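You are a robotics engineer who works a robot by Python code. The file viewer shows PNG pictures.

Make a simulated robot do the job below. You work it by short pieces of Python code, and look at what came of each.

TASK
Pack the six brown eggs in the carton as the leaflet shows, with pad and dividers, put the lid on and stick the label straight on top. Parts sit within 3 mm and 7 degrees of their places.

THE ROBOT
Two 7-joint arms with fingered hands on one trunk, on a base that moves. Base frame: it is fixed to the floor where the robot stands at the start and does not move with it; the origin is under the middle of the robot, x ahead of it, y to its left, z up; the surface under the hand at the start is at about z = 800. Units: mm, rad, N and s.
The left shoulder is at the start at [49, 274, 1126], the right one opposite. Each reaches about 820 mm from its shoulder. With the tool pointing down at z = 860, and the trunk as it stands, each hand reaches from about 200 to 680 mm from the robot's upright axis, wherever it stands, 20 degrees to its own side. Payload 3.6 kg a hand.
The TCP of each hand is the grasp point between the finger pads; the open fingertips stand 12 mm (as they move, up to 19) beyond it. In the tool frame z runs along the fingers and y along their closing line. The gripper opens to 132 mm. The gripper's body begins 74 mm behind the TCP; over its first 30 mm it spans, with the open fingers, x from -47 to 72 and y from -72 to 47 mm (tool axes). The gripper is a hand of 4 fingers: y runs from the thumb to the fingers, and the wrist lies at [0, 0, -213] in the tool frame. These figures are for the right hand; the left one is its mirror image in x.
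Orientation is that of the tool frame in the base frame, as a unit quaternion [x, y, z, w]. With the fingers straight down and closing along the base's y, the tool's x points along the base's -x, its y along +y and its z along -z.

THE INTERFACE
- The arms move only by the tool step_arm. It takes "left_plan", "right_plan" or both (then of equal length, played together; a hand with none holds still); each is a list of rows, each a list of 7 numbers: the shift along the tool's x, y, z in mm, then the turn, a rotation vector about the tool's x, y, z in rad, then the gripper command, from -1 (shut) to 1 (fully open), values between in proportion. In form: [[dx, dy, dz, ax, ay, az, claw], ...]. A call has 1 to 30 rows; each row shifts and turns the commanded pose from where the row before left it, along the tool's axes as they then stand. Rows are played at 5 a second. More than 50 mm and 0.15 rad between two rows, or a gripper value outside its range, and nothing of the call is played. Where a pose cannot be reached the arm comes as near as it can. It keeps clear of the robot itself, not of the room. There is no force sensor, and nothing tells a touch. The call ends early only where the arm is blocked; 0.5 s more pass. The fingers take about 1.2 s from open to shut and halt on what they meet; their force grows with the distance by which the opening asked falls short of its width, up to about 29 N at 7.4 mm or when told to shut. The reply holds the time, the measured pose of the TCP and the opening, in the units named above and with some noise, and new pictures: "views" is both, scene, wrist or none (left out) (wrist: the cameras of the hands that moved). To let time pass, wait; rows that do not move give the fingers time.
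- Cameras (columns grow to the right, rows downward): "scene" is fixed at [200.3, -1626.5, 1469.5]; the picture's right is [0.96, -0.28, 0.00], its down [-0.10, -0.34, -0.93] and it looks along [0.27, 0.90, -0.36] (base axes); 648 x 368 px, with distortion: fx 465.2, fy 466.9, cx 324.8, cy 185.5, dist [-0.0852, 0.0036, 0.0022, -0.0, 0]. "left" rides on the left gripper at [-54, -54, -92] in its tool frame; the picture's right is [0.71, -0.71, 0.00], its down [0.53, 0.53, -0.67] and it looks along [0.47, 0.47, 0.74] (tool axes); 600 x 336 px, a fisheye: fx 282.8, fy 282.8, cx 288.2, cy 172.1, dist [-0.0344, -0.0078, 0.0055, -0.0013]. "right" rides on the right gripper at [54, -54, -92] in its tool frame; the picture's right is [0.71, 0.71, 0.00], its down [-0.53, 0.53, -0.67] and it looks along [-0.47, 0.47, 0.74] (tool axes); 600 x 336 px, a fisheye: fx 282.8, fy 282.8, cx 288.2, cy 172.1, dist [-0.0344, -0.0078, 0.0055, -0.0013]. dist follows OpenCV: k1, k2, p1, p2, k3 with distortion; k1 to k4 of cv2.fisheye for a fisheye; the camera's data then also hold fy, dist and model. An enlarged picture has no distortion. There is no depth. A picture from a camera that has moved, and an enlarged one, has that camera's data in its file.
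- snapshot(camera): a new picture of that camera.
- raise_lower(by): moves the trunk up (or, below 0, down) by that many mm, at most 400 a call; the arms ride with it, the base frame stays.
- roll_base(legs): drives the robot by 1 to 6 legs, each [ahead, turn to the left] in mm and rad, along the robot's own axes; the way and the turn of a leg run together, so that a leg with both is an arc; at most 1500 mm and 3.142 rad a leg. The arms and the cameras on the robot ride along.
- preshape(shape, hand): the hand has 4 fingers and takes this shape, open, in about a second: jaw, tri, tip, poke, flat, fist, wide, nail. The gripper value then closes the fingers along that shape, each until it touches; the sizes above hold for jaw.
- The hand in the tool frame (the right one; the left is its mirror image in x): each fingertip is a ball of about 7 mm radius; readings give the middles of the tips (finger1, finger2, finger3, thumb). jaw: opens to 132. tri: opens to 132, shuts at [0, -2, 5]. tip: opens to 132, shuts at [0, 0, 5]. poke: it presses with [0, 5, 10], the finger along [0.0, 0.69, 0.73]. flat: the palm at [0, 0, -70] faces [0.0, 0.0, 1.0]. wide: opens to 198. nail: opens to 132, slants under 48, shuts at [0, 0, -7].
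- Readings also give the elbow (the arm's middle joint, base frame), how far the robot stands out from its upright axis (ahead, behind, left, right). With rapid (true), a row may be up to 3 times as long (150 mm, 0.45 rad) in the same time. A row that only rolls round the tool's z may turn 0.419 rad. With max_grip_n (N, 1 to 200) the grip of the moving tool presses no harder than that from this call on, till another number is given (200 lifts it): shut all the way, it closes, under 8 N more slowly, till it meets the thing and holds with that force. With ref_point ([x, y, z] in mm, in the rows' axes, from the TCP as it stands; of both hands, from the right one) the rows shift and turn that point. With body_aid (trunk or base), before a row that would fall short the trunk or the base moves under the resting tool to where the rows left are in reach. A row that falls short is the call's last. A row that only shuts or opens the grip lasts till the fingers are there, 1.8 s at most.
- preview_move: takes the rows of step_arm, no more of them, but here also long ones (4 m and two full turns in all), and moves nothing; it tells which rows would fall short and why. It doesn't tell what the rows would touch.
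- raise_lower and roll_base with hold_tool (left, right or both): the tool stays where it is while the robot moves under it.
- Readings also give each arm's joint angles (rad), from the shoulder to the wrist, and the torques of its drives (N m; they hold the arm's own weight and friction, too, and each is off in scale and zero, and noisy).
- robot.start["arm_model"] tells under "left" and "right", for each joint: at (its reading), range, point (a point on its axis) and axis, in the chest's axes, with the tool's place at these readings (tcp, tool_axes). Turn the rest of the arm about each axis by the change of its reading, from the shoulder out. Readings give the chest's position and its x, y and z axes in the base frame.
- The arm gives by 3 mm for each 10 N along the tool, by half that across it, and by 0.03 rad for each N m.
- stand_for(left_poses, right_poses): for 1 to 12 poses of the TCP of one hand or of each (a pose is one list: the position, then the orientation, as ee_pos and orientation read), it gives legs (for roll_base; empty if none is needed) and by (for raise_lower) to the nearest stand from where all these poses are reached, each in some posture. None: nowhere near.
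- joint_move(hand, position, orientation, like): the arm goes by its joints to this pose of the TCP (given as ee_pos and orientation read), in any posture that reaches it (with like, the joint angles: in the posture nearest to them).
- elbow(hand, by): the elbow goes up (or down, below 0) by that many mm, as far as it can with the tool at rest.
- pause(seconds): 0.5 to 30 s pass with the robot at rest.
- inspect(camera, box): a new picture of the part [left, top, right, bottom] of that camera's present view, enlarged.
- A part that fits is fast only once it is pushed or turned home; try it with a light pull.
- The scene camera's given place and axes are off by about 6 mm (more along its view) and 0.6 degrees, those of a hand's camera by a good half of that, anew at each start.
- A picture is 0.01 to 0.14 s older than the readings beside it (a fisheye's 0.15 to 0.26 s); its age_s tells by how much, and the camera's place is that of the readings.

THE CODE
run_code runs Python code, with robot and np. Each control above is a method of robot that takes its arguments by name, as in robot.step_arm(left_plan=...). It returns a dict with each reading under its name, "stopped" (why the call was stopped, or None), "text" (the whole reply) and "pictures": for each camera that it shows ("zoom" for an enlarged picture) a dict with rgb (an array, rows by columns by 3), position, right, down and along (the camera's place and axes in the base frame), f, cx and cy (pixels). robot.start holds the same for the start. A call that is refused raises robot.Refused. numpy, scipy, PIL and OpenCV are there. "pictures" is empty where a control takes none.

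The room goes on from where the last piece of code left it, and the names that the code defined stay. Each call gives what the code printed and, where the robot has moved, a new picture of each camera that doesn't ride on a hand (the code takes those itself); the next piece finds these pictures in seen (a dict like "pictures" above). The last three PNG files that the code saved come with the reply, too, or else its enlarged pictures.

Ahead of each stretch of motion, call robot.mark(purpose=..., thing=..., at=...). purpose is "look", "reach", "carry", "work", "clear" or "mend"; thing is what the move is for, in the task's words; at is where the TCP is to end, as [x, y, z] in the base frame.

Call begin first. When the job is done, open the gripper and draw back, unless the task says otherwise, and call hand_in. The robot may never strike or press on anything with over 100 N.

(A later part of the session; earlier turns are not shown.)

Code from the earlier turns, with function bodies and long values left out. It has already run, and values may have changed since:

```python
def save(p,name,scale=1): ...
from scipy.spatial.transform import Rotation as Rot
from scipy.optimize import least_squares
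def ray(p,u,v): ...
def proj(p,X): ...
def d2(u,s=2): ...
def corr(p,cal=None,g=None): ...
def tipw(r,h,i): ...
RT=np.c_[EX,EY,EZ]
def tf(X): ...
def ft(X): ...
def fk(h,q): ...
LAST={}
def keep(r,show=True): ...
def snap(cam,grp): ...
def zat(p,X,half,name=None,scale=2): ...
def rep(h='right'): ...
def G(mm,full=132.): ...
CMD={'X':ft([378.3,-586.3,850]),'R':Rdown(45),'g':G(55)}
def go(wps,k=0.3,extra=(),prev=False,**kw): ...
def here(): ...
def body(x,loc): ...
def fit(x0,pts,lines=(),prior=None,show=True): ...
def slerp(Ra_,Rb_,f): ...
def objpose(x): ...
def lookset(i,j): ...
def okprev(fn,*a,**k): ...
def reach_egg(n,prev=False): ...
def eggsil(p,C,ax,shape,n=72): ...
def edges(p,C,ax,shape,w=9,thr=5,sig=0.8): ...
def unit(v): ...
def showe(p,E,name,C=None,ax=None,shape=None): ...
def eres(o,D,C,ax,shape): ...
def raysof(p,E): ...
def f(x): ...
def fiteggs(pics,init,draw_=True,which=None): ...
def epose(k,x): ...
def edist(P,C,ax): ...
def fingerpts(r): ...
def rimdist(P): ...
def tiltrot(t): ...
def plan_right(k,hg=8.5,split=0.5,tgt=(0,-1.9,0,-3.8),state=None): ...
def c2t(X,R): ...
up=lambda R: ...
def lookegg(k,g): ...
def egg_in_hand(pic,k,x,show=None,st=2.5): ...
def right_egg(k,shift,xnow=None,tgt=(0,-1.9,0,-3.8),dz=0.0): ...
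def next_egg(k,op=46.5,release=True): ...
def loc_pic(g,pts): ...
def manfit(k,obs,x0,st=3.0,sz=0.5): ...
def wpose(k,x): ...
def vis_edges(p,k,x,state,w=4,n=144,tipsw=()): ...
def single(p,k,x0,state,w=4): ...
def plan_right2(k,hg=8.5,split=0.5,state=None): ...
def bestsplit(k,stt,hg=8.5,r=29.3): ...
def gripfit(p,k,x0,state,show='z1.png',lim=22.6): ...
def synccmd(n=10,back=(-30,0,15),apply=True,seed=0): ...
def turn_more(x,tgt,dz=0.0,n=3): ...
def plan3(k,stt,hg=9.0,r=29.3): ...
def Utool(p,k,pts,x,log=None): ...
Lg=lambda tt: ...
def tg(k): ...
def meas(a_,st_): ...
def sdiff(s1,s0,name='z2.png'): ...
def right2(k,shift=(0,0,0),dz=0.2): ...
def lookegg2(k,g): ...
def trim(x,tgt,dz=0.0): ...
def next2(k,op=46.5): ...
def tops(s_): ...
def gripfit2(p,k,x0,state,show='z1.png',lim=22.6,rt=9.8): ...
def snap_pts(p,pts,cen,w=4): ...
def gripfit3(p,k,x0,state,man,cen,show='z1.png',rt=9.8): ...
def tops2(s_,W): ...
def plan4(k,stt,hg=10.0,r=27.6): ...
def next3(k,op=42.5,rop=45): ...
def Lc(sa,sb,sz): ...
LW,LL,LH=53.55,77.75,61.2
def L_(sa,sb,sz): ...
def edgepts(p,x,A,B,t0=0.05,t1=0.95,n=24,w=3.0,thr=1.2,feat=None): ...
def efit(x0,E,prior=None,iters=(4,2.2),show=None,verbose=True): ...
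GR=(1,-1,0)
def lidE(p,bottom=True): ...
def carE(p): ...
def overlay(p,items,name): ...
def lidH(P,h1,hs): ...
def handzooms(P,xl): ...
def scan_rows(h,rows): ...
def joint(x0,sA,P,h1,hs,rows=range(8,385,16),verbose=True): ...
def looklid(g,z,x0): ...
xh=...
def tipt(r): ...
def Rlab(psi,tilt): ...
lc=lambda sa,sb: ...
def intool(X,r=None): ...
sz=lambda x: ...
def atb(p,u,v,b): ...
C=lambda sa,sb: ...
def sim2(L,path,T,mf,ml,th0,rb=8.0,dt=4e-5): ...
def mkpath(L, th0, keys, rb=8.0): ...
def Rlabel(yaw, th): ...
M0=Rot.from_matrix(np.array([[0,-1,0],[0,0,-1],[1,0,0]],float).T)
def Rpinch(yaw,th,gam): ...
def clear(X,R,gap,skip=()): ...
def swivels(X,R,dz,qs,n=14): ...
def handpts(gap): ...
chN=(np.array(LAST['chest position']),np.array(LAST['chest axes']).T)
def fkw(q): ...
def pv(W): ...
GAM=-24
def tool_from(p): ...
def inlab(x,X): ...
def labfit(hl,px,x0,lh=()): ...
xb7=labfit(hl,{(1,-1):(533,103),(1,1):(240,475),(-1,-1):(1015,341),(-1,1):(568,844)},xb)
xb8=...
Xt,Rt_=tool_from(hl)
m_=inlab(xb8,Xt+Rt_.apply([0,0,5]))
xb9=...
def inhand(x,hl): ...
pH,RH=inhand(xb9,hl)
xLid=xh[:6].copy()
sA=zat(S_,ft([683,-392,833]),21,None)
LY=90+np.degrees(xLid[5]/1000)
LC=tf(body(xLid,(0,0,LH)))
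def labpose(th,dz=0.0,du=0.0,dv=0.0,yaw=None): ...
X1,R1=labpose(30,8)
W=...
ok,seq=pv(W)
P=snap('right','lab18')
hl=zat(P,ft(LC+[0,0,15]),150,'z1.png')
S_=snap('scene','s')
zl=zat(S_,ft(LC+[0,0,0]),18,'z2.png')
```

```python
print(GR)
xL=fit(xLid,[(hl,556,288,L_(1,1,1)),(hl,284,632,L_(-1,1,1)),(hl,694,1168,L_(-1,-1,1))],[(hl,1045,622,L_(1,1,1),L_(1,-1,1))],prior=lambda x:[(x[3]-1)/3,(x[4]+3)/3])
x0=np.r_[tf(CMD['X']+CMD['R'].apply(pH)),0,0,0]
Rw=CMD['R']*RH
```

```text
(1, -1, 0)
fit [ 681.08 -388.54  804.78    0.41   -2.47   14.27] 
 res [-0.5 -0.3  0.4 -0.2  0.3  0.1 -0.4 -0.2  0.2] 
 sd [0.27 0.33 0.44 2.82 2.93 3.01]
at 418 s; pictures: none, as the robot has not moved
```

```python
def xof(Po,Ro): return np.r_[tf(Po),(Rot.from_matrix(RT).inv()*Ro).as_rotvec()*1000]
def linefit(p,x0,segs,prior=None,passes=(6,2.5)):
    q=corr(p); x=np.array(x0,float)
    for w in passes:
        E=[(u,a_,b_) for a_,b_,t0,t1,ft_ in segs for u in edgepts(p,x,a_,b_,t0,t1,n=max(5,int(24*(t1-t0))),w=w,feat=ft_)]
        rays=[ray(q,*u) for u,_,_ in E]
        def f(x):
            r=[]
            for (o,d),(u,a_,b_) in zip(rays,E):
                n=np.cross(body(x,a_)-o,body(x,b_)-o); r.append(q['f']*(n@unit(d))/np.linalg.norm(n)/0.3)
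            return np.r_[r,prior(x) if prior else []]
        s=least_squares(f,x,loss='soft_l1'); x=s.x
    sd=np.sqrt(np.diag(np.linalg.pinv(s.jac.T@s.jac)))
    return x,[u for u,_,_ in E],np.sqrt(np.mean(s.fun[:len(E)]**2))*.3,sd
WB=(1,0,1)
def relfit(hl,xL0,xb0,lidsegs,labsegs,name='z1.png',labprior=None):
    xL,E1,r1,sd1=linefit(hl,xL0,[(L_(*a_),L_(*b_),t0,t1,GR) for a_,b_,t0,t1 in lidsegs],prior=lambda x:[(x[3]-1)/4,(x[4]+3)/4])
    xb_,E2,r2,sd2=linefit(hl,xb0,[(C(*a_),C(*b_),t0,t1,WB) for a_,b_,t0,t1 in labsegs],prior=(lambda x:labprior(x,xL)) if labprior else None)
    showe(hl,np.array(E1+E2),name)
    cs={c:inlab(xL,body(xb_,C(*c)))-[0,0,LH] for c in[(1,1),(1,-1),(-1,1),(-1,-1)]}
    far=(cs[1,1]+cs[1,-1])/2; near=(cs[-1,1]+cs[-1,-1])/2; e=cs[1,-1]-cs[1,1]; l=near-far
    print('rms %.2f %.2f'%(r1,r2),'sd lid',sd1[:3].round(2),'label',sd2[:3].round(2))
    print(' far mid (a,b-40,z)',(far-[0,40,0]).round(2),'edge yaw %.2f roll %.2f tilt %.1f'%(np.degrees(np.arctan2(e[1],e[0])),np.degrees(np.arcsin(e[2]/60)),np.degrees(np.arcsin(l[2]/80))),'far z',cs[1,1][2].round(2),cs[1,-1][2].round(2),'centre',((far+near)/2).round(2))
    Xt,Rt_=tool_from(hl); T=np.array(LAST['right_fingertips'])
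    print(' finger in label',inlab(xb_,Xt+Rt_.apply(T[1])).round(1),'thumb',inlab(xb_,Xt+Rt_.apply(T[3])).round(1),' tool in lid',(inlab(xL,Xt)-[0,0,LH]).round(1))
    return xL,xb_
LS=[((1,1,1),(-1,1,1),.17,.97),((1,1,1),(1,-1,1),.02,.72),((-1,-1,1),(-1,1,1),.02,.33)]
BS=[((1,-1),(1,1),.03,.65),((1,-1),(-1,-1),.04,.96),((-1,-1),(-1,1),.03,.33),((-1,-1),(-1,1),.72,.97),((-1,1),(1,1),.02,.2)]
xb10=fit(xof(CMD['X']+CMD['R'].apply(pH),CMD['R']*RH),[(hl,579,431,C(1,-1)),(hl,753,526,C(-1,-1)),(hl,464,851,C(-1,1))],[(hl,412,633,C(1,1),C(1,-1)),(hl,443,781,C(-1,1),C(1,1))])
xL,xb10=relfit(hl,xL,xb10,LS,BS)
```

```text
fit [ 681.24 -383.89  893.75 -424.61  429.68 1539.67] 
 res [ 0.1  0.1 -0.1 -0.1  0.   0.1  0.2 -0.1] 
 sd [0.21 0.4  0.53 7.47 6.9  5.4 ]
rms 0.10 0.12 sd lid [0.12 0.26 0.18] label [0.03 0.09 0.11]
 far mid (a,b-40,z) [ 0.29 -1.35  7.14] edge yaw -0.34 roll -0.15 tilt 31.1 far z 7.22 7.06 centre [ 0.15  4.39 27.79]
 finger in label [-33.5  -0.8  -4.6] thumb [-33.4  -0.4   4.7]  tool in lid [ -1.3 -28.5  47. ]
at 418 s; pictures: z1.png
```

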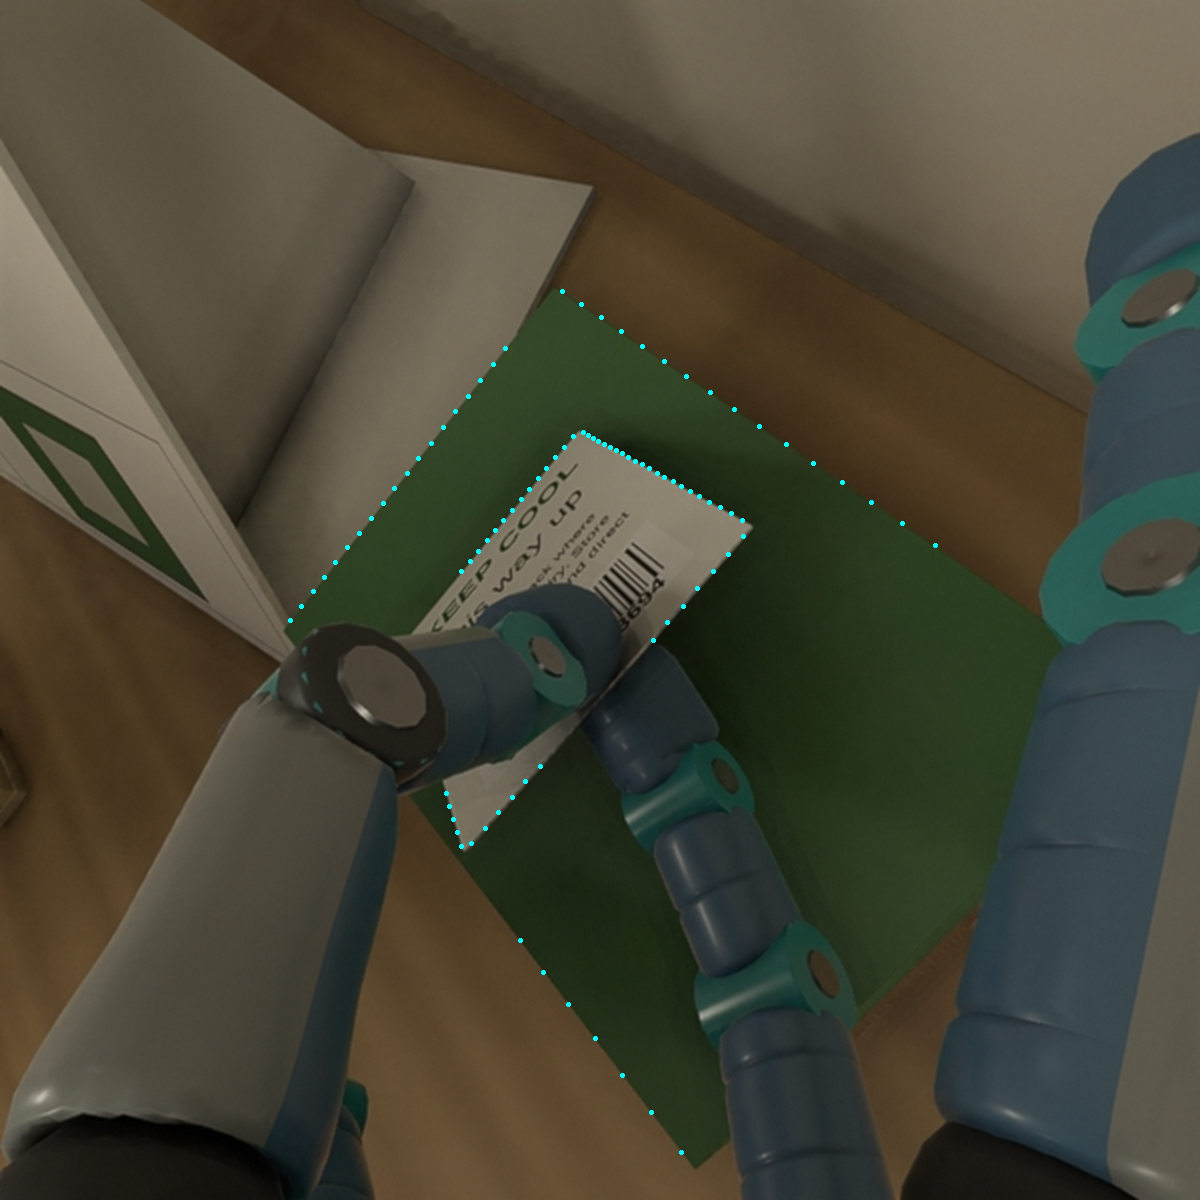

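```python
def movelab(xL,xb_,far_to,dyaw=0.0,droll=0.0,dtilt=0.0):
    """hand command that brings the label's far edge middle to far_to (lid axes: a, b-40, z), turned about it"""
    PL,RLd=objpose(xL); F=body(xb_,(40,0,0)); Ft=body(xL,(far_to[0],40+far_to[1],LH+far_to[2]))
    Xt,Rt_=tool_from(hl); dR=Rot.from_rotvec(RLd.apply(np.radians([-dtilt,-droll,dyaw])))
    return here()+tf(Ft+dR.apply(Xt-F)-Xt),dR*CMD['R']
X1,R1=movelab(xL,xb10,(0,-0.1,0.2),dyaw=0.3,dtilt=-0.5); print(X1-here())
robot.mark(purpose='carry',thing='label',at=list(map(float,ft(X1))))
W=[(X1,R1,-1,4)]
if okprev(go,W):
    Xo,Ro_=CMD['X'].copy(),CMD['R']
    go(W,extra=(-1,-1),k=0.0)
    P=snap('right','lab19'); hl=zat(P,ft(LC+[0,0,15]),150,None)
    def relook(xL,xb_,hl0,hl,moved=True):
        X0,R0=tool_from(hl0); X1_,R1_=tool_from(hl)
        return xL,xb_
    Xt,Rt_=tool_from(hl)
    xL,xb11=relfit(hl,xL,xof(Xt+Rt_.apply(pH),Rt_*RH),LS,BS)
```

```text
[ 0.03  0.9  -7.53]
dev [ 0.71  0.12 -1.12] [-3.2 -4.1  0.2]
right tcp [ 682.47 -417.81  903.3 ] psi -177.76 zaxis [ 379.  777. -503.] gap 0.0 q [1.208, 0.902, -2.066, 0.866, -2.637, -0.92, 0.707] el [ 382.43 -551.07 1198.9 ] t 419.5
rms 0.07 0.14 sd lid [0.11 0.28 0.17] label [0.03 0.08 0.11]
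 far mid (a,b-40,z) [-0.87  0.43  1.16] edge yaw 0.35 roll -0.17 tilt 29.4 far z 1.24 1.07 centre [-0.59  5.58 20.79]
 finger in label [-33.4  -1.   -4.5] thumb [-33.1  -0.6   4.8]  tool in lid [ -1.5 -27.6  39.1]
at 420 s; pictures: scene, z1.png
```

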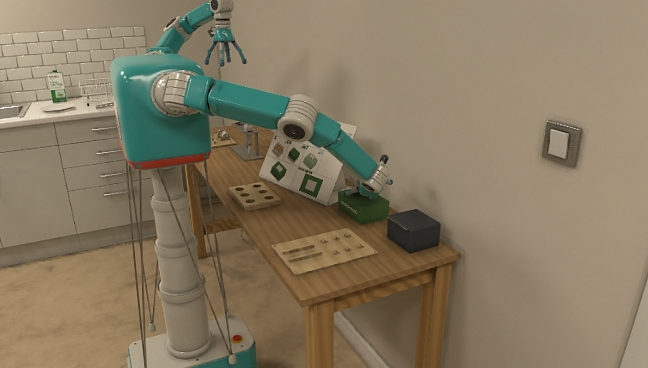

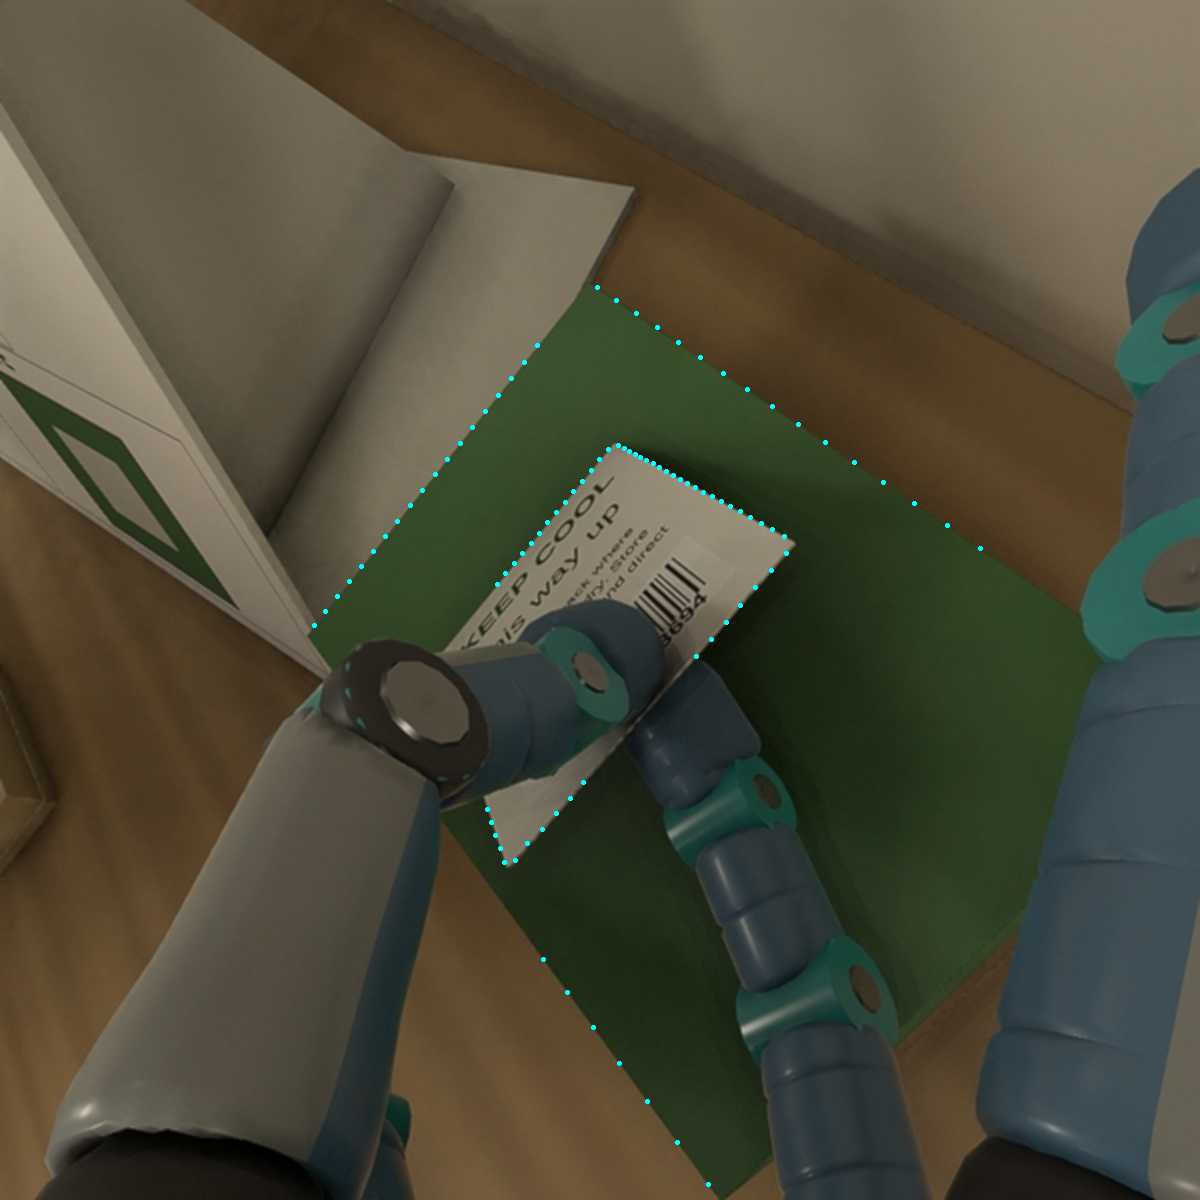

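```python
def onlid(x,xL): return [(inlab(xL,body(x,C(1,s)))[2]-LH-0.52)/0.02 for s in(-1,1)]
xL,xb11=relfit(hl,xL,xb11,LS,BS,labprior=onlid)
X1,R1=movelab(xL,xb11,(0,0.0,0.6),dyaw=-0.2); print(X1-here())
robot.mark(purpose='clear',thing='label (let go on the lid)',at=list(map(float,ft(X1+[0,-22,10]))))
go([(X1,R1,-1,2)],extra=(-1,G(3),G(7),G(7),G(7)),k=0.0)
print(LAST['right_fingertips'])
P=snap('right','lab20'); hl=zat(P,ft(LC+[0,0,15]),150,None)
x0=xb11.copy(); Po,Ro=objpose(xb11); F=body(xb11,(40,0,0)); dR=Rot.from_rotvec(objpose(xL)[1].apply([np.radians(3),0,0])); x0=xof(F+dR.apply(Po-F),dR*Ro)
xL,xb12=relfit(hl,xL,x0,LS,BS,labprior=onlid)
```

```text
rms 0.07 0.30 sd lid [0.11 0.28 0.17] label [0.03 0.04 0.03]
 far mid (a,b-40,z) [-0.72  0.92  0.53] edge yaw 0.30 roll -0.01 tilt 29.3 far z 0.54 0.52 centre [-0.53  6.05 20.11]
 finger in label [-34.1  -1.   -4.1] thumb [-33.8  -0.6   5.2]  tool in lid [ -1.5 -27.5  39.1]
[ 0.49 -0.91  0.07]
dev [-0.01 -1.47 -0.99] [-3.2 -4.1  3.7]
right tcp [ 682.24 -420.3   903.5 ] psi -177.76 zaxis [ 379.  777. -503.] gap 7.0 q [1.208, 0.902, -2.066, 0.862, -2.637, -0.923, 0.709] el [ 381.51 -555.17 1199.1 ] t 421.7
[[91.0, 0.2, -5.2], [-0.2, 10.1, 4.6], [-95.7, 0.2, -9.1], [0.2, -9.1, 5.3]]
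rms 0.15 0.24 sd lid [0.12 0.29 0.18] label [0.03 0.04 0.03]
 far mid (a,b-40,z) [-0.24  0.43  0.53] edge yaw 0.23 roll -0.01 tilt 26.7 far z 0.53 0.52 centre [-0.1   4.7  18.51]
 finger in label [-35.5  -0.2  -6.8] thumb [-32.8  -0.6  12.2]  tool in lid [ -1.5 -28.1  39.2]
at 422 s; pictures: scene, z1.png
```

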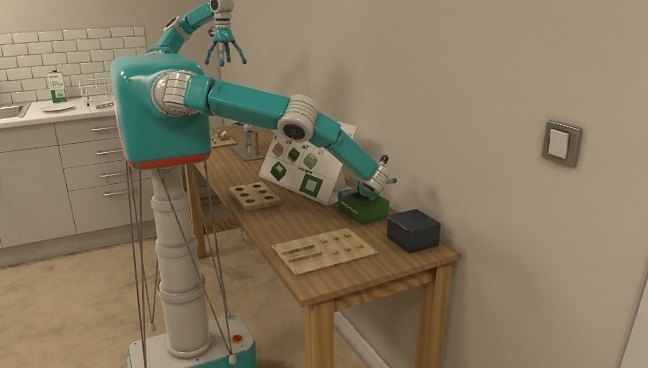

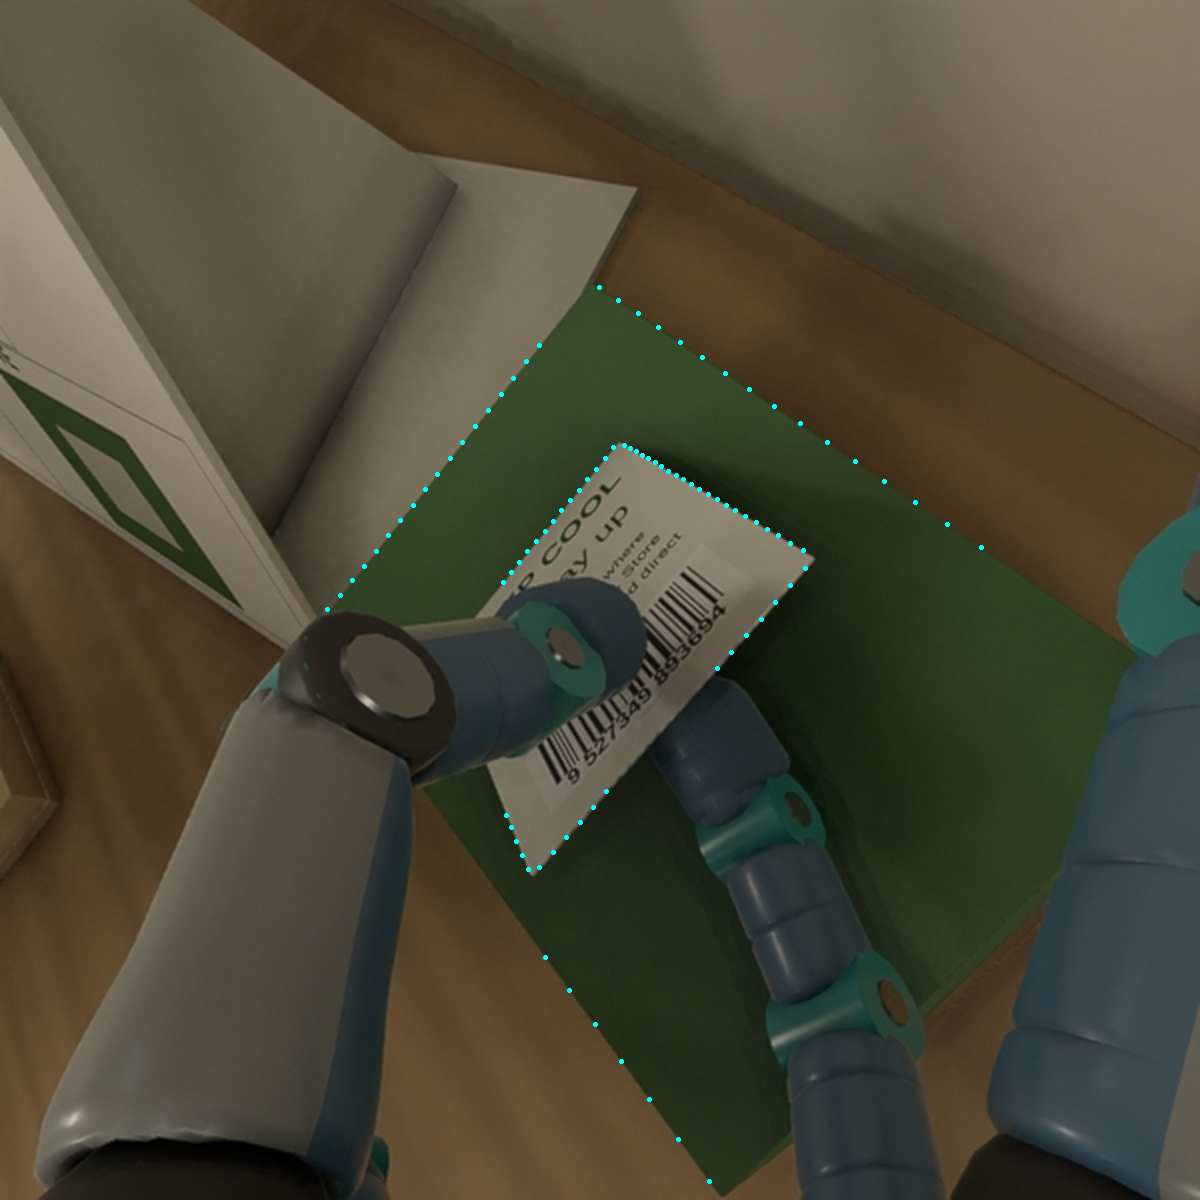

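```python
us=-tf(objpose(xb12)[1].apply([1,0,0])); print(us)
go([(here()+3.0*us,CMD['R'],G(7),2)],extra=(G(7),G(7)),k=0.0)
P=snap('right','lab21'); hl=zat(P,ft(LC+[0,0,15]),150,None)
xL,xb13=relfit(hl,xL,xb12,LS,BS,labprior=onlid)
```

```text
[ 0.02 -0.89  0.45]
dev [-0.12 -1.42 -0.45] [-3.2 -4.1  3.7]
right tcp [ 682.18 -422.93  905.4 ] psi -177.76 zaxis [ 379.  777. -503.] gap 7.1 q [1.208, 0.904, -2.07, 0.853, -2.639, -0.932, 0.712] el [ 381.15 -556.63 1196.8 ] t 422.6
rms 0.15 0.25 sd lid [0.12 0.29 0.18] label [0.03 0.04 0.04]
 far mid (a,b-40,z) [-0.26  0.4   0.53] edge yaw 0.21 roll -0.01 tilt 26.3 far z 0.53 0.52 centre [-0.13  4.55 18.28]
 finger in label [-39.   -1.1  -6.4] thumb [-36.1  -1.5  12.6]  tool in lid [ -0.7 -31.2  40.6]
at 423 s; pictures: scene, z1.png
```

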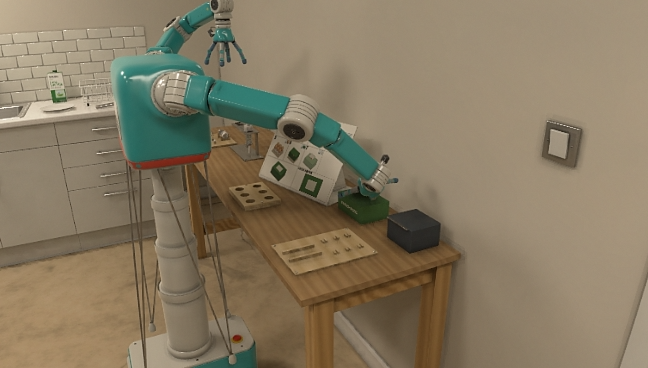

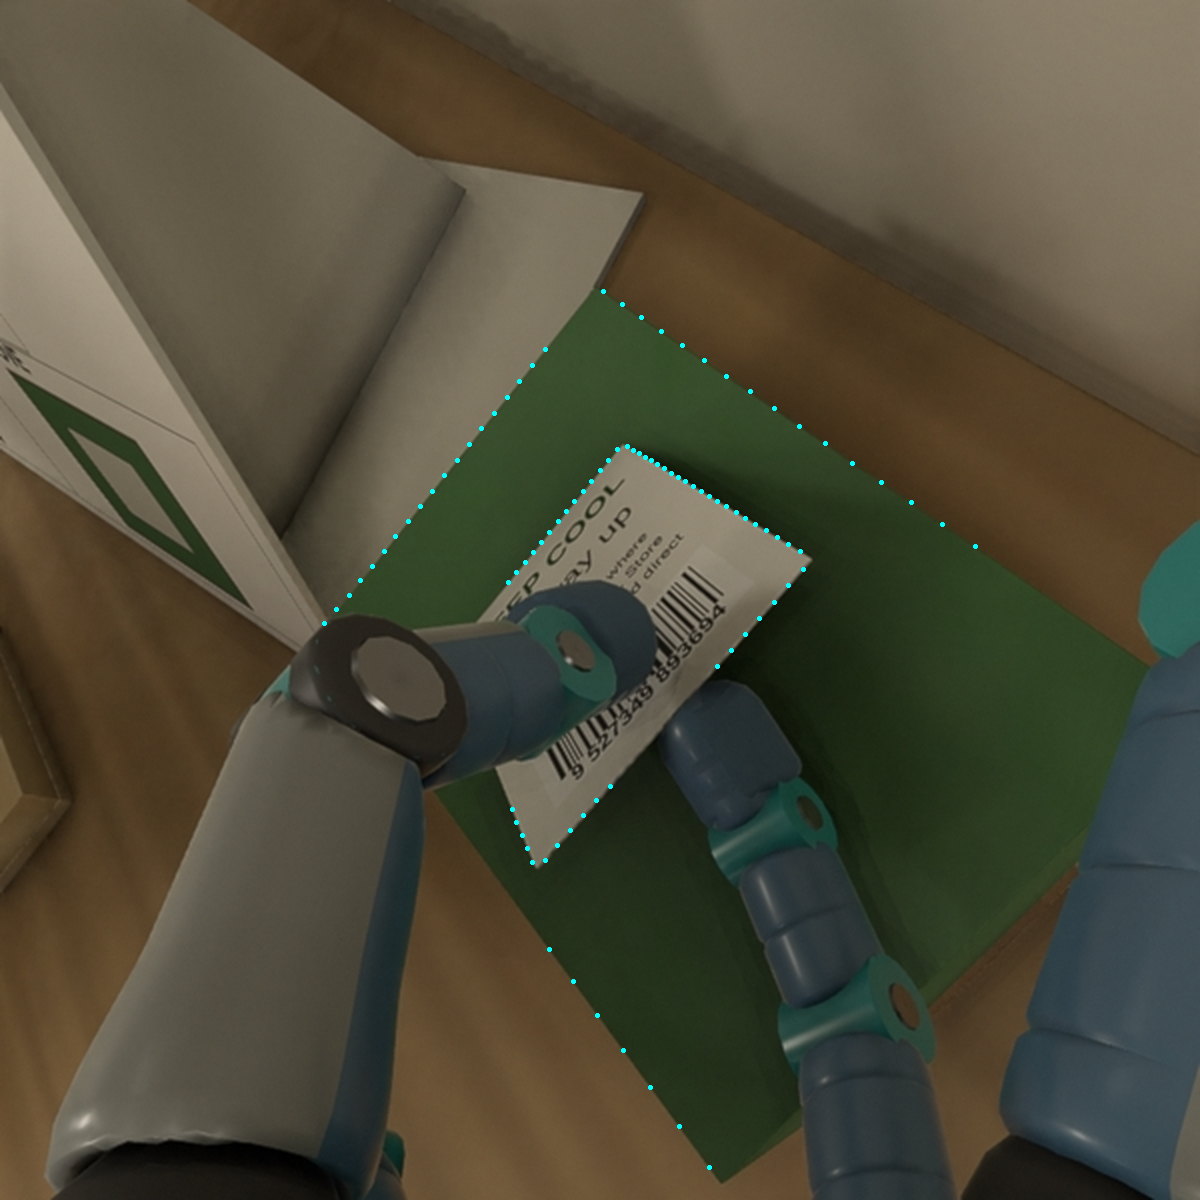

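```python
mf=[.3,.4,.5,.7,1.0,.8,1.0,1.2,.5]; ml=[.3,.4,.5,.7,1.0,.5,.7,1.0,1.0]
th0=np.radians(26.3); b0=np.array([-79*np.cos(th0)-7*np.sin(th0),79*np.sin(th0)-7*np.cos(th0)])
for ang in (26,0,-20,-35):
  for sp in (25,80):
    dv=np.array([-np.cos(np.radians(ang)),np.sin(np.radians(ang))]); T=min(1.1,26/sp+0.25)
    sh,th=sim2(80,lambda ts:b0+np.clip((ts-0.03)*sp,0,26)[:,None]*dv,T,mf,ml,th0,rb=7.0,dt=8e-5)
    print(ang,sp,sh.round(1),th.max().round(1))
  print('   clear',[clear(here()+s*np.array([0.016,dv[0],dv[1]]),CMD['R'],7)['lid'] for s in (0,5,10,15,20,26)])
```

```text
26 25 [ 7.   4.1  1.8 -0.1 -0.1  0.8 -0.2 -0.1  0. ] 0.0
26 80 [ 3.7  1.6  0.3 -0.2 -0.1  0.  -0.3 -0.2 -0.1] 0.0
   clear [12, 15, 18, 21, 24, 27]
0 25 [ 6.6  3.8  1.7 -0.  -0.   0.6 -0.1 -0.1  0.1] 0.0
0 80 [ 3.2  1.3  0.2 -0.2 -0.1 -0.  -0.2 -0.2 -0.1] 0.0
   clear [12, 13, 14, 15, 16, 17]
-20 25 [ 6.5  3.8  1.7  0.1 -0.   0.7 -0.1 -0.1  0.1] 0.0
-20 80 [ 3.3  1.4  0.3 -0.1 -0.1 -0.  -0.3 -0.3 -0. ] 0.0
   clear [12, 11, 11, 10, 9, 8]
-35 25 [ 6.5  3.8  1.8  0.2  0.   0.7 -0.  -0.1  0.2] 0.0
-35 80 [ 3.5  1.5  0.4 -0.  -0.1  0.  -0.3 -0.5  0. ] 0.0
   clear [12, 10, 8, 6, 4, 1]
at 423 s; pictures: none, as the robot has not moved
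```

```python
dv=np.array([us[0],us[1],0]); dv/=np.linalg.norm(dv); h=here(); Rinv=CMD['R'].inv()
steps=[32*dv+[0,0,2],14*dv+[0,0,6]]
rows=[[*map(float,Rinv.apply(ft(s))),0,0,0,G(7)] for s in steps]+[[0,0,0,0,0,0,G(7)]]*2
print(robot.preview_move(right_plan=rows)['text'][:200], clear(h+sum(steps),CMD['R'],7))
robot.mark(purpose='clear',thing='label (draw the finger out)',at=list(map(float,ft(h+sum(steps)))))
if 'every row is in reach' in robot.preview_move(right_plan=rows)['text']:
    keep(robot.step_arm(right_plan=rows,views='none')); CMD['X']=ft(h+sum(steps)); rep()
    P=snap('right','lab22'); hl=zat(P,ft(LC+[0,0,0]),125,'z1.png')
    S_=snap('scene','s'); zl=zat(S_,ft(LC+[0,0,0]),18,'z2.png')
```

```text
every row is in reach
right fingertips at the last pose, as now bent (base frame): [[842.0, -362.0, 937.0], [756.0, -345.0, 902.0], [659.0, -337.0, 896.0], [754.0, -334.0, 919.0]] {'disp': 43, 'bar': 48, 'lid': 28, 'board': 67, 'wall': 20, 'table': 84}
right tcp [ 683.59 -469.88  913.5 ] psi -178.03 zaxis [ 378.  777. -504.] gap 7.1 q [1.166, 0.89, -2.086, 0.654, -2.651, -1.105, 0.761] el [ 378.41 -557.78 1185.  ] t 423.6
at 424 s; pictures: scene, z1.png, z2.png
```

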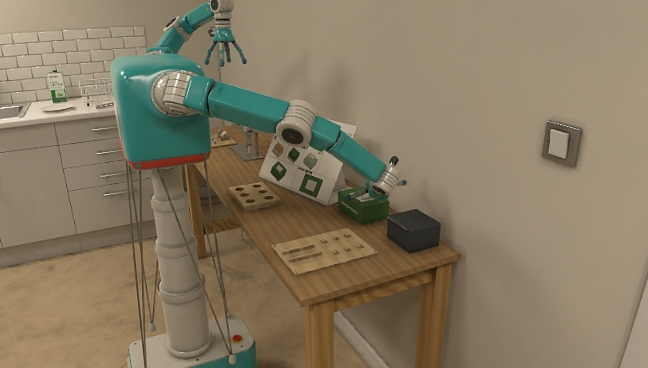

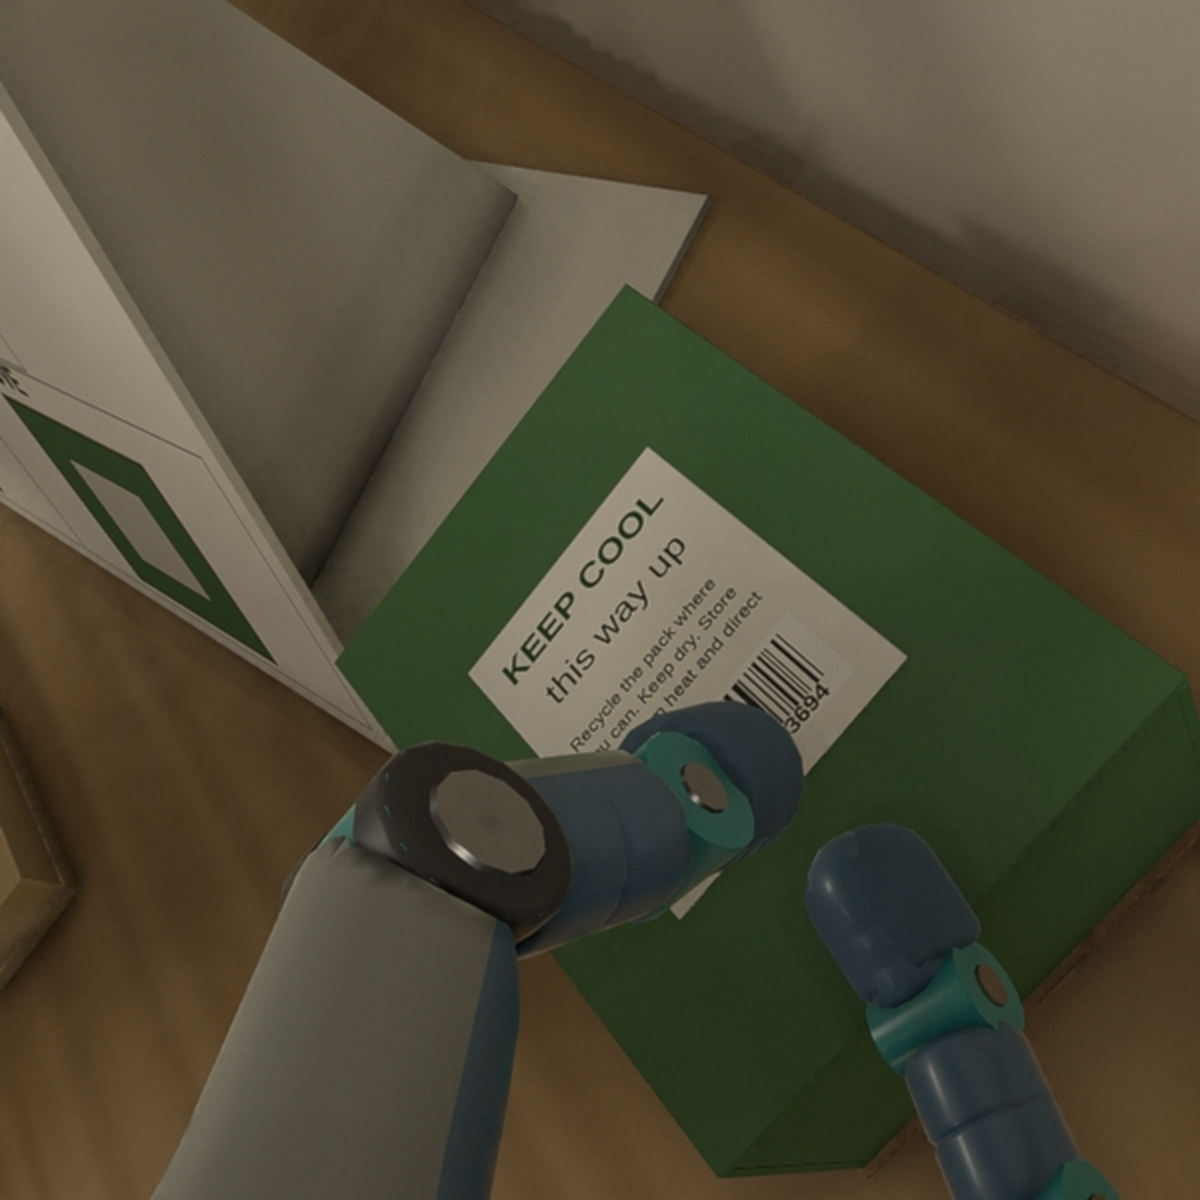

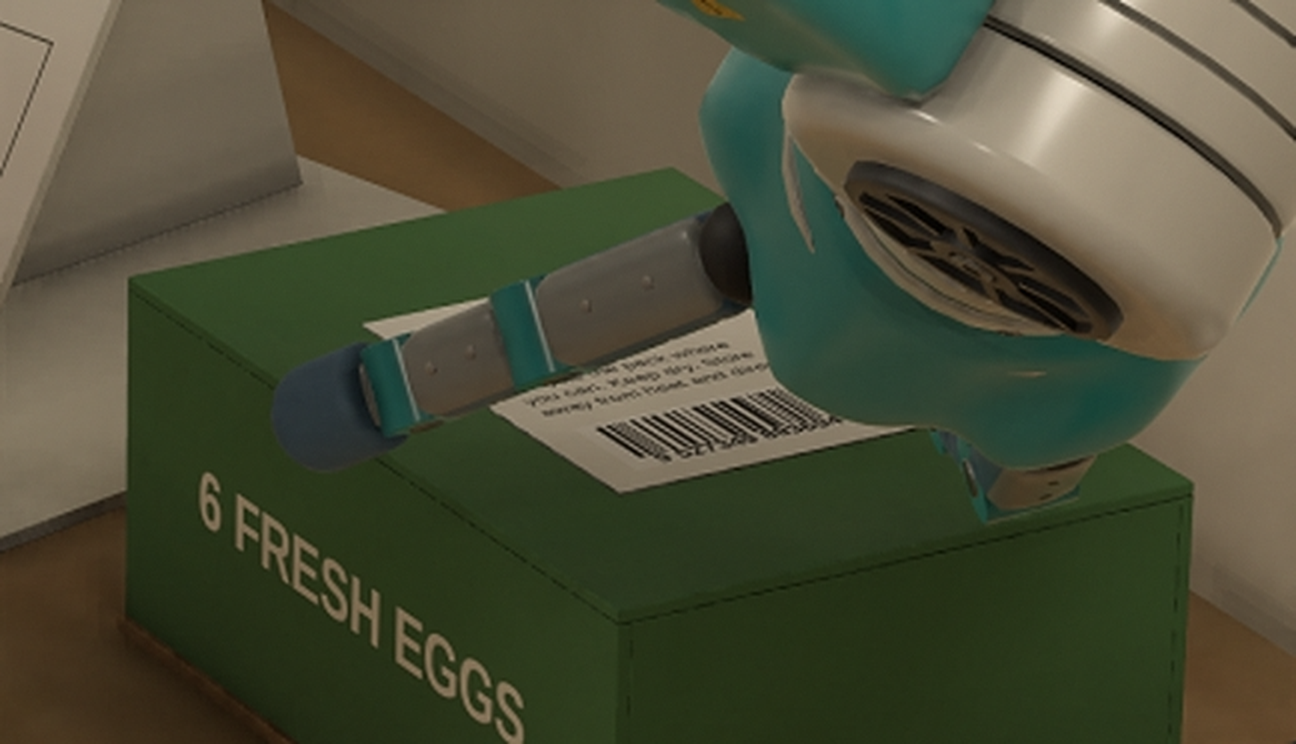

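```python
xL=fit(xL,[(hl,626,284,L_(1,1,1)),(hl,335,663,L_(-1,1,1)),(hl,720,1175,L_(-1,-1,1)),(hl,1187,678,L_(1,-1,1))],prior=lambda x:[(x[3]-1)/3,(x[4]+3)/3])
def onplane(p,u,v,xL,h=0.6):
    o,d=ray(corr(p),d2(u),d2(v)); o2=inlab(xL,o); d2_=objpose(xL)[1].inv().apply(d); return (o2+d2_*(LH+h-o2[2])/d2_[2])[:2]
Q=np.array([onplane(hl,u,v,xL) for u,v in [(648,446),(468,674),(680,919),(908,657)]]); print(Q.round(2),'centre',Q.mean(0).round(2))
e=(Q[0]+Q[1]-Q[2]-Q[3])/2; print('len',np.linalg.norm(e),'yaw',np.degrees(np.arctan2(-e[0],e[1])))
for R,nm in [(Rlab(181,0),'vert181'),(Rpinch(LY,60,GAM),'p60'),(Rpinch(LY,90,0),'p90')]:
    print(nm,np.degrees((R*CMD['R'].inv()).magnitude()).round(0),tf(R.as_matrix().T).round(2).tolist())
```

```text
fit [ 682.38 -389.96  804.2     1.69   -1.96   13.1 ] 
 res [ 0.2 -0.4  0.5 -0.1  0.2  1.  -0.8 -0.4  0.2  0.3] 
 sd [0.26 0.48 0.5  2.57 3.   2.31]
[[ 29.74  40.71]
 [-30.69  40.59]
 [-30.04 -39.49]
 [ 30.16 -39.35]] centre [-0.21  0.62]
len 80.06783282767307 yaw 0.3789801850353072
vert181 61.0 [[1.0, 0.02, 0.0], [0.02, -1.0, 0.0], [0.0, 0.0, -1.0]]
p60 27.0 [[0.92, -0.19, 0.35], [0.01, -0.87, -0.5], [0.4, 0.46, -0.79]]
p90 61.0 [[1.0, 0.02, -0.0], [0.02, -1.0, -0.0], [-0.0, 0.0, -1.0]]
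at 424 s; pictures: none, as the robot has not moved
```

```python
for lean in (0,12,22,32):
    Rp=Rlab(181,lean); zt=tf(Rp.apply([0,0,1])); Tz=LC+[0,0,0.6+7]-5*zt
    for bul in (0,20,-20):
        Rm=Rot.from_rotvec([0,0,np.radians(bul)])*slerp(CMD['R'],Rp,0.5)
        W=[(np.array([680,-430,912.]),Rm,G(7),6),(Tz+[0,0,12],Rp,G(7),6),(Tz+[0,0,-6],Rp,G(7),3)]
        print(lean,bul,zt.round(2),pv(W)[0],clear(Tz,Rp,7,skip=('disp','bar')))
```

```text
0 0 [ 0.  0. -1.] right hand would fall short: row 7, 8, 9, 10, 11 (row 7: joint 3, 5 at its end (1 is at the shoulder); short by 5.0 mm and 0.087 r {'lid': -1, 'board': 88, 'wall': 11, 'table': 62}
0 20 [ 0.  0. -1.] right hand would fall short: row 7, 8, 9, 10, 11 (row 7: joint 3, 5 at its end (1 is at the shoulder); short by 8.0 mm and 0.122 r {'lid': -1, 'board': 88, 'wall': 11, 'table': 62}
0 -20 [ 0.  0. -1.] right hand would fall short: row 7, 8, 9, 10, 11 (row 7: joint 3, 5 at its end (1 is at the shoulder); short by 4.0 mm and 0.07 ra {'lid': -1, 'board': 88, 'wall': 11, 'table': 62}
12 0 [ 0.21  0.   -0.98] right hand would fall short: row 8, 9, 10, 11 (row 8: joint 3, 5 at its end (1 is at the shoulder); short by 9.0 mm and 0.122 rad; {'lid': -1, 'board': 78, 'wall': 15, 'table': 54}
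12 20 [ 0.21  0.   -0.98] right hand would fall short: row 8, 9, 10, 11 (row 8: joint 3, 5 at its end (1 is at the shoulder); short by 8.0 mm and 0.122 rad; {'lid': -1, 'board': 78, 'wall': 15, 'table': 54}
12 -20 [ 0.21  0.   -0.98] right hand would fall short: row 8, 9, 10, 11 (row 8: joint 3, 5 at its end (1 is at the shoulder); short by 9.0 mm and 0.14 rad;  {'lid': -1, 'board': 78, 'wall': 15, 'table': 54}
22 0 [ 0.37  0.01 -0.93] right hand would fall short: row 9, 10, 11 (row 9: joint 3, 5 at its end (1 is at the shoulder); short by 9.0 mm and 0.122 rad; an {'lid': -1, 'board': 72, 'wall': 22, 'table': 37}
22 20 [ 0.37  0.01 -0.93] right hand would fall short: row 9, 10, 11 (row 9: joint 3, 5 at its end (1 is at the shoulder); short by 8.0 mm and 0.14 rad; ano {'lid': -1, 'board': 72, 'wall': 22, 'table': 37}
22 -20 [ 0.37  0.01 -0.93] right hand would fall short: row 9, 10, 11 (row 9: joint 3, 5 at its end (1 is at the shoulder); short by 8.0 mm and 0.157 rad; an {'lid': -1, 'board': 72, 'wall': 22, 'table': 37}
32 0 [ 0.53  0.01 -0.85] OK {'lid': -1, 'board': 71, 'wall': 31, 'table': 22}
32 20 [ 0.53  0.01 -0.85] OK {'lid': -1, 'board': 71, 'wall': 31, 'table': 22}
32 -20 [ 0.53  0.01 -0.85] OK {'lid': -1, 'board': 71, 'wall': 31, 'table': 22}
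at 424 s; pictures: scene
```

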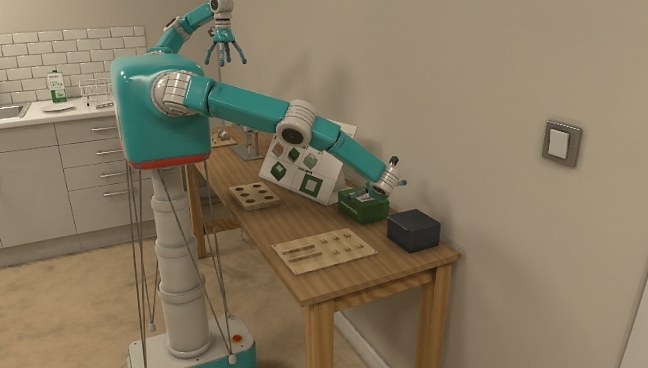

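```python
Rp=Rlab(181,32); zt=tf(Rp.apply([0,0,1])); Tz=LC+[0,0,0.6+7]-5*zt+[0.0,-1.0,0]
Rm=slerp(CMD['R'],Rp,0.5)
W=[(np.array([680,-432,915.]),Rm,G(10),6),(Tz+[0,0,12],Rp,G(10),6),(Tz+[0,0,1],Rp,G(10),2)]
ok,seq=pv(W); print(ok,[min(clear(tf(X),R,10).values()) for X,R,_ in seq])
robot.mark(purpose='work',thing='label (press on)',at=list(map(float,ft(Tz+[0,0,-5]))))
if ok=='OK':
    go(W,extra=(G(10),),k=0.0,max_grip_n=200); tq0=np.array(LAST['right_joint torques']); print(LAST['right_fingertips'],[tf(tipw(LAST,'right',i)).round(1) for i in range(4)])
    go([(Tz+[0,0,-5],Rp,G(10),3)],extra=(G(10),G(10),G(10)),k=0.0)
    def force(tq,tq0):
        p,Rq,pts,axs=fk('right',np.array(LAST['right_joint angles'])); J=np.cross(axs,p-pts)/1000
        return tf(chN[1]@np.linalg.lstsq(J,-(np.array(tq)-tq0),rcond=None)[0])
    print(LAST['right_fingertips'],'force on hand',force(LAST['right_joint torques'],tq0).round(1))
    S_=snap('scene','s'); zl=zat(S_,ft(LC+[0,0,0]),18,'z2.png')
```

```text
OK [21, 22, 23, 25, 26, 27, 26, 24, 22, 21, 15, 10, 4, 0]
dev [ 0.48 -1.23  1.41] [ 0.2 -5.6  2.9]
right tcp [ 680.65 -394.04  878.3 ] psi -178.84 zaxis [ 535.   11. -845.] gap 11.2 q [1.63, 0.77, -2.356, 1.508, -2.354, 0.386, 0.251] el [ 422.75 -489.1  1293.2 ] t 426.7
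[[93.3, -0.7, -5.9], [-0.1, 12.0, 5.1], [-95.7, 0.2, -9.1], [-0.5, -12.0, 4.5]] [array([ 756.3, -391.8,  933.2]), array([ 683.5, -406. ,  873.9]), array([ 594.9, -396. ,  834.8]), array([ 682.4, -382. ,  874.2])]
dev [1.62 0.09 7.41] [ -1.8 -13.7   0.4]
right tcp [ 681.8  -392.71  878.3 ] psi -178.98 zaxis [ 541.    8. -841.] gap 10.0 q [1.583, 0.806, -2.271, 1.506, -2.335, 0.431, 0.162] el [ 416.11 -502.05 1284.3 ] t 428.3
[[93.3, -0.7, -5.9], [-0.9, 10.9, 5.1], [-95.7, 0.2, -9.1], [-0.5, -12.0, 4.5]] force on hand [ 3.  -0.6  9.1]
at 428 s; pictures: scene, z2.png
```

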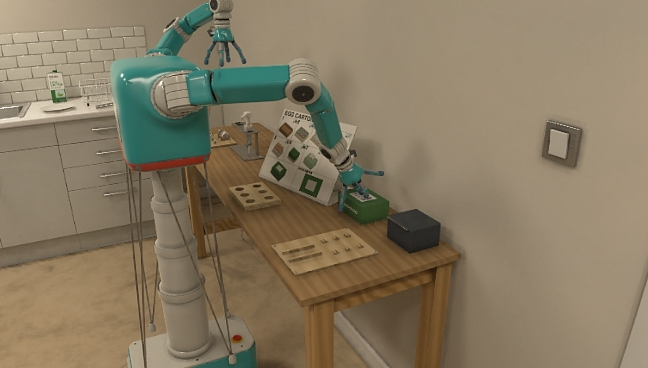

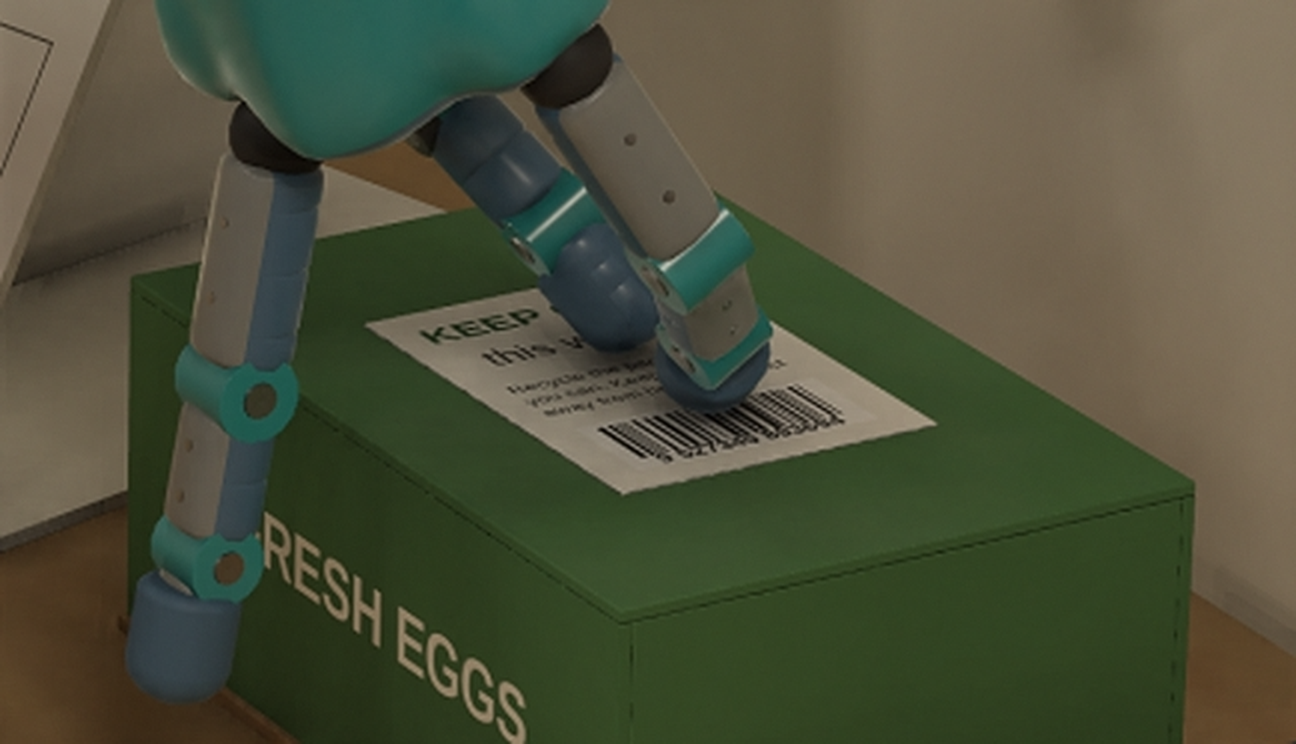

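```python
robot.mark(purpose='work',thing='label (smooth down)',at=list(map(float,ft(Tz+[0,0,-3]))))
go([(Tz+[0,0,-0.5],Rp,G(14),2),(Tz+[0,0,-0.5],Rp,G(48),5),(Tz+[0,0,-3.5],Rp,G(48),2)],extra=(G(48),G(48)),k=0.0)
print(LAST['right_fingertips'],'force on hand',force(LAST['right_joint torques'],tq0).round(1))
S_=snap('scene','s'); zl=zat(S_,ft(LC+[0,0,0]),18,'z2.png')
P=snap('right','lab23'); save(P,'z1.png',2)
```

```text
dev [ 1.69 -0.12  5.41] [ -2.2 -11.7   2.3]
right tcp [ 681.86 -392.93  877.8 ] psi -178.87 zaxis [ 540.    9. -842.] gap 52.3 q [1.531, 0.843, -2.176, 1.508, -2.302, 0.478, 0.058] el [ 415.16 -513.25 1271.2 ] t 431.6
[[96.0, 0.0, -8.7], [0.3, 29.1, 5.4], [-95.7, 0.2, -9.1], [-0.5, -33.0, 3.8]] force on hand [ 2.5 -0.7  4.4]
at 432 s; pictures: scene, z2.png, z1.png
```

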